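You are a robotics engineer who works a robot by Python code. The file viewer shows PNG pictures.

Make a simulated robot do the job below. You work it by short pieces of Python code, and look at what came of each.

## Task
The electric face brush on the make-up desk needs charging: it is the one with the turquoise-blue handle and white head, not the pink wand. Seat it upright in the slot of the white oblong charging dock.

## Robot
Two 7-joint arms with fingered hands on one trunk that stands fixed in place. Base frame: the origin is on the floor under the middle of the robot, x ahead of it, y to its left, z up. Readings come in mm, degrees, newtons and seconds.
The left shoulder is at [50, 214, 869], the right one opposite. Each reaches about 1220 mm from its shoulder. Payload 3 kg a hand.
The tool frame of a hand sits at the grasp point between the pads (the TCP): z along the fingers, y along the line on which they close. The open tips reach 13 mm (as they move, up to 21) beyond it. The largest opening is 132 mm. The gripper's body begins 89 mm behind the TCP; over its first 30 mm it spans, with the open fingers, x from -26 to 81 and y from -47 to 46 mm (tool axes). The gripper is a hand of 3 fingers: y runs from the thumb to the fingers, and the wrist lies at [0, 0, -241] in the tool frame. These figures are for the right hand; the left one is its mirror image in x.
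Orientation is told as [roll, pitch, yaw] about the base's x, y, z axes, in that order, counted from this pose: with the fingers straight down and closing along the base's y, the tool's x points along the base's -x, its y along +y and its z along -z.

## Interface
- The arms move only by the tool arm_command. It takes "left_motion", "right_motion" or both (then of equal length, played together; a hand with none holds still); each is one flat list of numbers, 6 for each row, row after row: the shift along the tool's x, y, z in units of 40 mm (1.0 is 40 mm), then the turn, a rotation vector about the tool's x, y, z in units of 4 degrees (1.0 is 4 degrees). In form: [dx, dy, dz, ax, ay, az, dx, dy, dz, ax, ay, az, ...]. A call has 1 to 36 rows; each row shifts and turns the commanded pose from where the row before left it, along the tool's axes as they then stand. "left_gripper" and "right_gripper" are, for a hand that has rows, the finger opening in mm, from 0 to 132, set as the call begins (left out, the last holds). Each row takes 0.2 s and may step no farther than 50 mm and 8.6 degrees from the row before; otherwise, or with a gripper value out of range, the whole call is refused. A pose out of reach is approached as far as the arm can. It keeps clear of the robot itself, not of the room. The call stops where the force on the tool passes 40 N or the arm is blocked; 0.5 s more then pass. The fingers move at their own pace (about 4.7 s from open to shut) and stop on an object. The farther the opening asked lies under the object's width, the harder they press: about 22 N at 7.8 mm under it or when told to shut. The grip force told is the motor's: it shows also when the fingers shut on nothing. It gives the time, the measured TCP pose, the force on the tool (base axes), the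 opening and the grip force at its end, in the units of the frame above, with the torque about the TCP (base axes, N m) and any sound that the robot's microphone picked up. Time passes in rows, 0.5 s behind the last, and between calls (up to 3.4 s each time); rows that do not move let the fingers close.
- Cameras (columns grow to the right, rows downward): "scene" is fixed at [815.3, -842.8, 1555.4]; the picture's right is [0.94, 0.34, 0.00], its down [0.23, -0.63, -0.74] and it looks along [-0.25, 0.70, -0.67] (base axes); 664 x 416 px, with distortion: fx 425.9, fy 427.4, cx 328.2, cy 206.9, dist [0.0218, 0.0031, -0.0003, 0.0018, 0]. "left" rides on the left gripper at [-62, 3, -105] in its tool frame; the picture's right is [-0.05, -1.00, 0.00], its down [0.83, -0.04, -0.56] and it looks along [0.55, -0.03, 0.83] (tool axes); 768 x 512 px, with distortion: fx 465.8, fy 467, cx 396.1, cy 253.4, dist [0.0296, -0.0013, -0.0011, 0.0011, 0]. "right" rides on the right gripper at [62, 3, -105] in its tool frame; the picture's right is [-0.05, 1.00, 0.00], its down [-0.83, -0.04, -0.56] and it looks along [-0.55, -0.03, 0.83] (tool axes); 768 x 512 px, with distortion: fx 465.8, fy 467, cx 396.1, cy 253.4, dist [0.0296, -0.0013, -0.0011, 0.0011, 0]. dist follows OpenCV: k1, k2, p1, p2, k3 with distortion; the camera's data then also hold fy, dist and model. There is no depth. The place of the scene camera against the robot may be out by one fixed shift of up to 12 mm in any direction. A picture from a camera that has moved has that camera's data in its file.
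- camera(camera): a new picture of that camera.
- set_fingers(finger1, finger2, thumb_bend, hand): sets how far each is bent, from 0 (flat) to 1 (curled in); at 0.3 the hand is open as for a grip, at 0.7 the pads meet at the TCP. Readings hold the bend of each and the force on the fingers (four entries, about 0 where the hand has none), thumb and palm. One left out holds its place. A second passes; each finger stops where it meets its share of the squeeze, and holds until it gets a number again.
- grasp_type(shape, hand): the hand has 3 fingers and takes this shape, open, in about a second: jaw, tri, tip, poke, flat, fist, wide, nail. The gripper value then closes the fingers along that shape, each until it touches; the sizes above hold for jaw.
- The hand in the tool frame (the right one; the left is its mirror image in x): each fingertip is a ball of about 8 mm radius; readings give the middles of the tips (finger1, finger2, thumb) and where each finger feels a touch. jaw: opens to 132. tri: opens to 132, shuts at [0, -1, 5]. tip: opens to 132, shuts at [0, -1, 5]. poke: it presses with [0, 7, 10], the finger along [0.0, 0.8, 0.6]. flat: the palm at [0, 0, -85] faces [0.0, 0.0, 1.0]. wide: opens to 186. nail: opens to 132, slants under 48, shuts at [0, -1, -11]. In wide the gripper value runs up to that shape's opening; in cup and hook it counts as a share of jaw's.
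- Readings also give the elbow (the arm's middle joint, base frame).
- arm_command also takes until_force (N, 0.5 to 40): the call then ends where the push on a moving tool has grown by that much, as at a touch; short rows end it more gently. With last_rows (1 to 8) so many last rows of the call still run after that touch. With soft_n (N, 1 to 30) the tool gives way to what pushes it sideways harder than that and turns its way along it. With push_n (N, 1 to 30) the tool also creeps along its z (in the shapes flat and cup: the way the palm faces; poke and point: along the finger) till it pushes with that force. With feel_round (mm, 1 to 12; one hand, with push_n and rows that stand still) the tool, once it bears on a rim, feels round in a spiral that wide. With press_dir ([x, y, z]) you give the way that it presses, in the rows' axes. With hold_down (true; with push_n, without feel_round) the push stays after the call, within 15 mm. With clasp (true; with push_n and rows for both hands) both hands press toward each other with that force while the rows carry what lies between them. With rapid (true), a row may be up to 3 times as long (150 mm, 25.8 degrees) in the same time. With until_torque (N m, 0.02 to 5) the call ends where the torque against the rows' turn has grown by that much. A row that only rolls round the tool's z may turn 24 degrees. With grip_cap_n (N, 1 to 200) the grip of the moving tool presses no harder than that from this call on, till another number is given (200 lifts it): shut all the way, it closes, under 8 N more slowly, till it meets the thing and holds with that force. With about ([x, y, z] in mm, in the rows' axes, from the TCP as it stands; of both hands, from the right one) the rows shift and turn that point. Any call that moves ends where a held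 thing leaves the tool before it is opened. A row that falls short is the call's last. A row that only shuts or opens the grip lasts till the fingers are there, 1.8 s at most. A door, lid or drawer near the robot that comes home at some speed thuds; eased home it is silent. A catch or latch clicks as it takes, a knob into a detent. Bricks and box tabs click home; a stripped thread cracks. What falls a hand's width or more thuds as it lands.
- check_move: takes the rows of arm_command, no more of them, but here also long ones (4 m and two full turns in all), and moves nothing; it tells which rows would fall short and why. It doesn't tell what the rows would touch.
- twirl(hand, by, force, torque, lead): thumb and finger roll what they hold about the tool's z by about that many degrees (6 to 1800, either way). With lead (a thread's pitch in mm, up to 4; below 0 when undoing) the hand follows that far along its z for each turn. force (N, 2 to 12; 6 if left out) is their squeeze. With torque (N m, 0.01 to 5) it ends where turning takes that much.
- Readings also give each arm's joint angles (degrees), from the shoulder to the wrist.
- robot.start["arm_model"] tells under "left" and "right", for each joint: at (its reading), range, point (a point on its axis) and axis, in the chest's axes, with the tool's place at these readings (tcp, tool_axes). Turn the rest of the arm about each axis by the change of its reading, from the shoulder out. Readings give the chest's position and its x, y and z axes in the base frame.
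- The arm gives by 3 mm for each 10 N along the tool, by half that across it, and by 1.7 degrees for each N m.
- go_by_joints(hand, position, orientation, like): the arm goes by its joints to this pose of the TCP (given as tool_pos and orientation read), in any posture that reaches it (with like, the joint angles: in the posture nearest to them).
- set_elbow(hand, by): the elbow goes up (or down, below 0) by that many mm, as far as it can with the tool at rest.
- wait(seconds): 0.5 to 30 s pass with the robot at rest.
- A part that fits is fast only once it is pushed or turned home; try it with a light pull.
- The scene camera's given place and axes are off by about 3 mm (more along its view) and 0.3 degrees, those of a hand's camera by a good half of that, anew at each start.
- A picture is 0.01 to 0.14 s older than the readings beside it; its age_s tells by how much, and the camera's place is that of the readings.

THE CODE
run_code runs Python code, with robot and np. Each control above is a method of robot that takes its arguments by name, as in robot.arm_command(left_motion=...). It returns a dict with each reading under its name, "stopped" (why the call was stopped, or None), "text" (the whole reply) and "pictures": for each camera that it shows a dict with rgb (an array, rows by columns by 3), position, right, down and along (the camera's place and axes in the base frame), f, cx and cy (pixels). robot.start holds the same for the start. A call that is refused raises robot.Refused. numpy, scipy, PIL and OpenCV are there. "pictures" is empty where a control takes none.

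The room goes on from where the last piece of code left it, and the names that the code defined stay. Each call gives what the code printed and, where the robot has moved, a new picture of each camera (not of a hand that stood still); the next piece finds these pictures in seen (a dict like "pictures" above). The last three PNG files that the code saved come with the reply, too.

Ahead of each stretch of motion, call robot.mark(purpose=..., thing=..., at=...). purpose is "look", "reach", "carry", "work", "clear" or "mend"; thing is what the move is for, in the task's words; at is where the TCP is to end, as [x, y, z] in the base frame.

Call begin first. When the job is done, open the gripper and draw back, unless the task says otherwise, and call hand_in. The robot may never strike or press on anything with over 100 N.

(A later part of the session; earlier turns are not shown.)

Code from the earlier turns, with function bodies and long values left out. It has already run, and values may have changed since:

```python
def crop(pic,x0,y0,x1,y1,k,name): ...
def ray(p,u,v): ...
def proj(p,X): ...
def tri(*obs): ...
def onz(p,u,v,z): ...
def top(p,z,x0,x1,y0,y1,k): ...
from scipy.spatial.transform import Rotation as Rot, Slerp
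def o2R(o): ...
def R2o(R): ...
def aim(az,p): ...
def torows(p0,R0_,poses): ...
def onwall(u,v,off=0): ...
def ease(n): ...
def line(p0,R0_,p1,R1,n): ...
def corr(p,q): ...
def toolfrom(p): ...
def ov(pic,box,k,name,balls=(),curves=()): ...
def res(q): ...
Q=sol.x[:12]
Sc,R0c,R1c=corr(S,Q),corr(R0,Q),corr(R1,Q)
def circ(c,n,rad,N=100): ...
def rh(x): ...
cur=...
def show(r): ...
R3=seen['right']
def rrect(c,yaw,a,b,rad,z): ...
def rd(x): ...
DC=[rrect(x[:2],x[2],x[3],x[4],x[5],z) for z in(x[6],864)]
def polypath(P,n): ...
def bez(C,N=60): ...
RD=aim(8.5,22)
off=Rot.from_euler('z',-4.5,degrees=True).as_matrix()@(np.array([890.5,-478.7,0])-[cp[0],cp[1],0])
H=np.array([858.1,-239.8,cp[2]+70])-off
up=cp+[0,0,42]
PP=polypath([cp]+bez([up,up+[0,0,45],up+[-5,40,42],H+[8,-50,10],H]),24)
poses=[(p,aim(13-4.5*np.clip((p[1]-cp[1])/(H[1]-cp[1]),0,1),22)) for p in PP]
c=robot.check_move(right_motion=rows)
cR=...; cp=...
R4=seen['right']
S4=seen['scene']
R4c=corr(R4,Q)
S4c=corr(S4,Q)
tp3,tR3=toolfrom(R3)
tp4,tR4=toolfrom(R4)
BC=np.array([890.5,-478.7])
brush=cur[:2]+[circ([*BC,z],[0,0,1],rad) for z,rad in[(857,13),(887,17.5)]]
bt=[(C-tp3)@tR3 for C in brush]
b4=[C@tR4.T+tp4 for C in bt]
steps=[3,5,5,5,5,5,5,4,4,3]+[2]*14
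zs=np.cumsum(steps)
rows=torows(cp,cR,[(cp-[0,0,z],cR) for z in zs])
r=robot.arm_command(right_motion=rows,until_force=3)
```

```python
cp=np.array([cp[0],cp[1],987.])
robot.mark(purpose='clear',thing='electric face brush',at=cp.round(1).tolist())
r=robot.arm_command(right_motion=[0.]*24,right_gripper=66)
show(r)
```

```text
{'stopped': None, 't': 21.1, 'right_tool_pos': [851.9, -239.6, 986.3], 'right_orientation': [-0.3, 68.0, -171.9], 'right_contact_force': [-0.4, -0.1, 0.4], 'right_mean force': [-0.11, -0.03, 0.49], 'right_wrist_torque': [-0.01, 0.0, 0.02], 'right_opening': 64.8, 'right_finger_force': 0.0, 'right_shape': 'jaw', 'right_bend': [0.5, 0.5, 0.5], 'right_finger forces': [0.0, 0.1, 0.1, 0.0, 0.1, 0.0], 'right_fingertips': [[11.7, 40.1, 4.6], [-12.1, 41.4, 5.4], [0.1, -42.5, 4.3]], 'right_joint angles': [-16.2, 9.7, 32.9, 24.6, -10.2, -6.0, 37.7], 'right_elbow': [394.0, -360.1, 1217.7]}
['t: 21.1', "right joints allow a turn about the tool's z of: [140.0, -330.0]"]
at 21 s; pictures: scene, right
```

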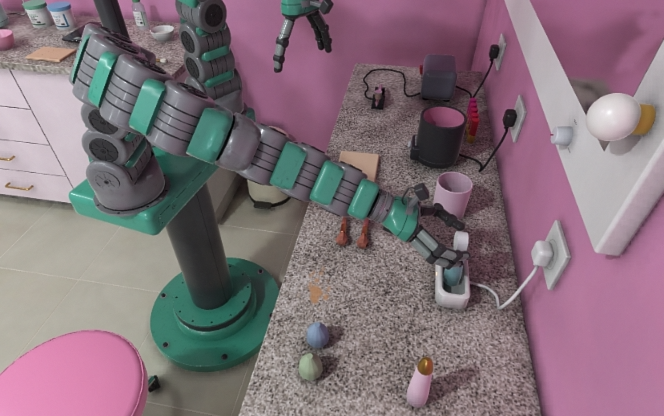

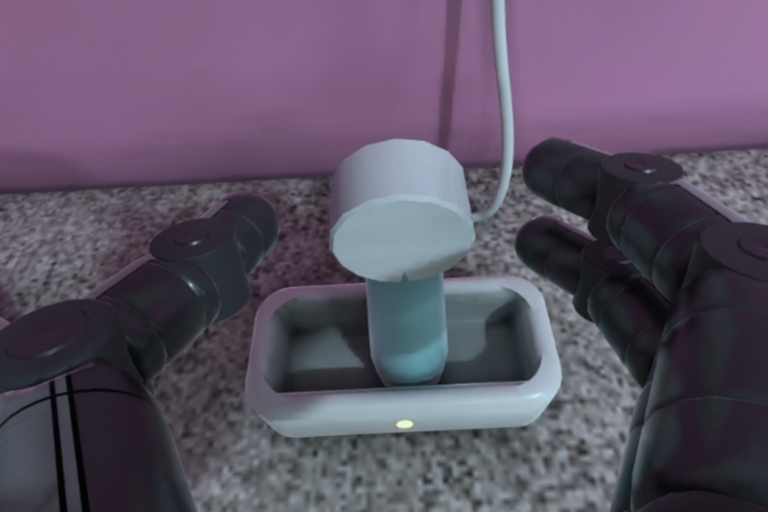

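```python
E=cp-cR[:,2]*130+np.array([0,0,45])
rows=torows(cp,cR,line(cp,cR,E,aim(8.5,30),11))
c=robot.check_move(right_motion=rows);print(c['text'])
if 'every row is in reach' in c['text']:
    robot.mark(purpose='clear',thing='electric face brush',at=E.round(1).tolist())
    r=robot.arm_command(right_motion=rows,right_gripper=110)
    show(r)
    crop(robot.camera(camera='scene')['pictures']['scene'],290,150,560,416,4,'a.png')
```

```text
every row is in reach
right fingertips at the last pose, as now bent (base frame): [[750.0, -295.0, 1088.0], [738.0, -298.0, 1067.0], [731.0, -215.0, 1078.0]]
{'stopped': None, 't': 23.7, 'right_tool_pos': [732.8, -256.9, 1079.5], 'right_orientation': [-0.6, 60.0, -172.3], 'right_contact_force': [-0.5, -0.3, -0.5], 'right_wrist_torque': [0.0, 0.01, -0.01], 'right_opening': 110.4, 'right_finger_force': 0.1, 'right_shape': 'jaw', 'right_bend': [0.37, 0.37, 0.37], 'right_finger forces': [0.0, 0.0, 0.0, 0.0, 0.1, 0.0], 'right_fingertips': [[11.7, 62.1, 5.9], [-12.0, 62.8, 5.7], [0.1, -63.9, 5.6]], 'right_joint angles': [3.5, 3.7, 16.1, 30.0, 9.2, -2.7, 45.0], 'right_elbow': [290.2, -344.1, 1362.9]}
['t: 23.7', "right joints allow a turn about the tool's z of: [210.0, -350.0]"]
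at 24 s; pictures: scene, right, a.png
```

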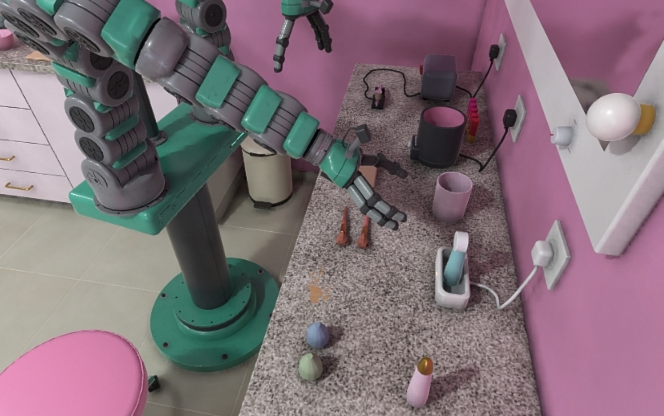

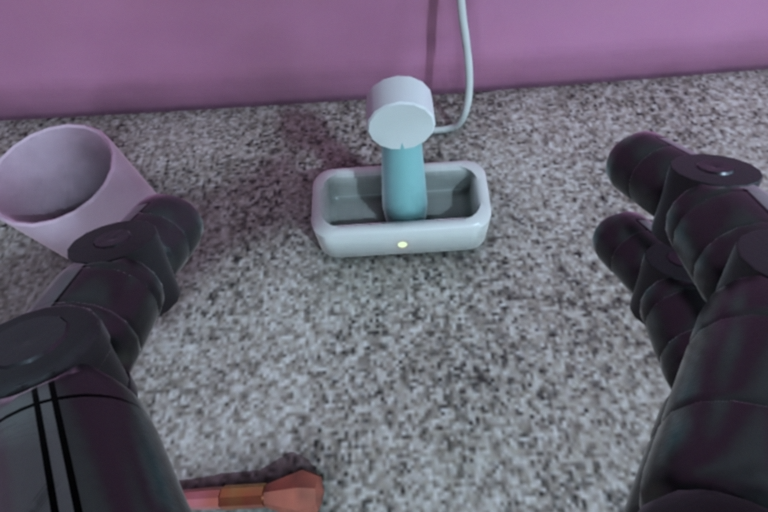

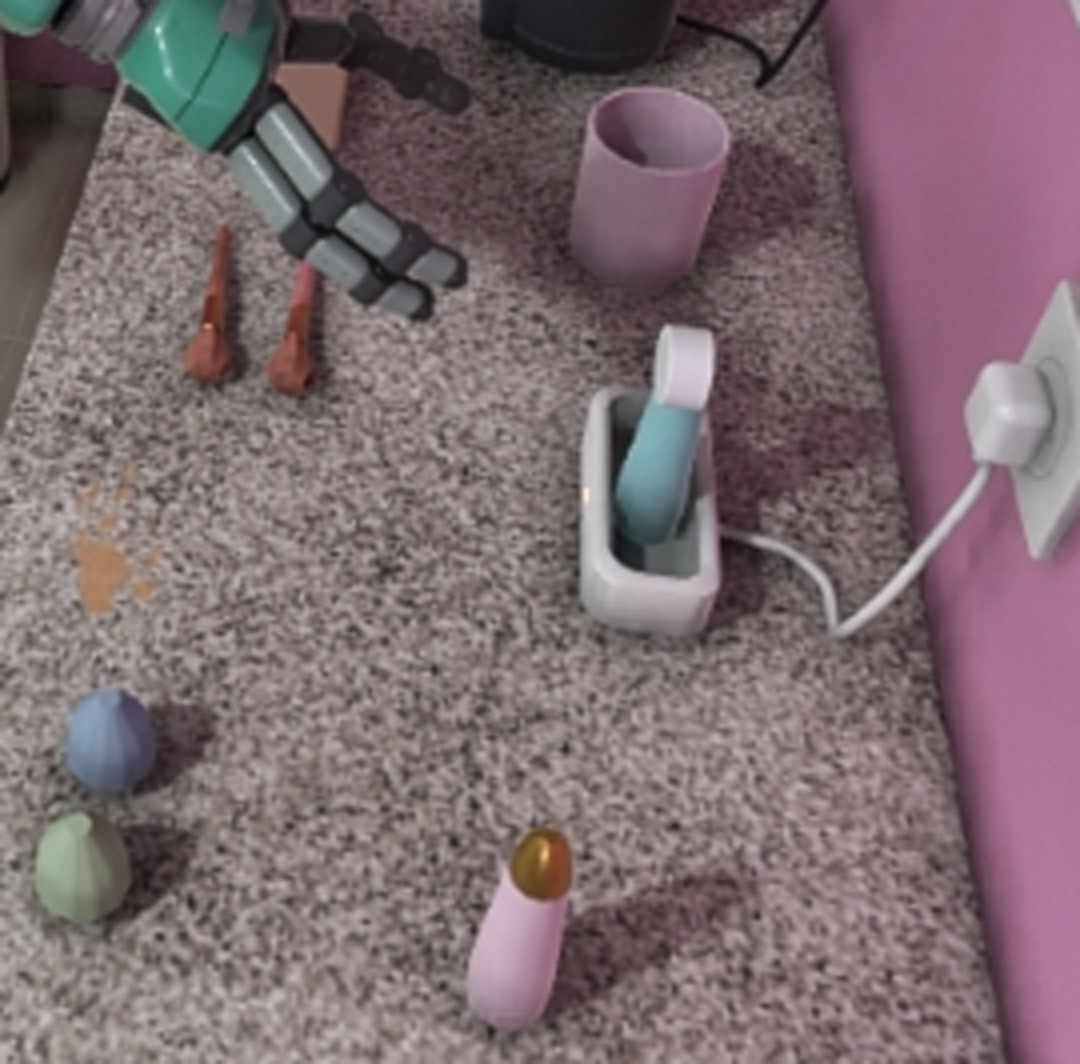

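Request:
hand_in()

```text
Handed in.
```

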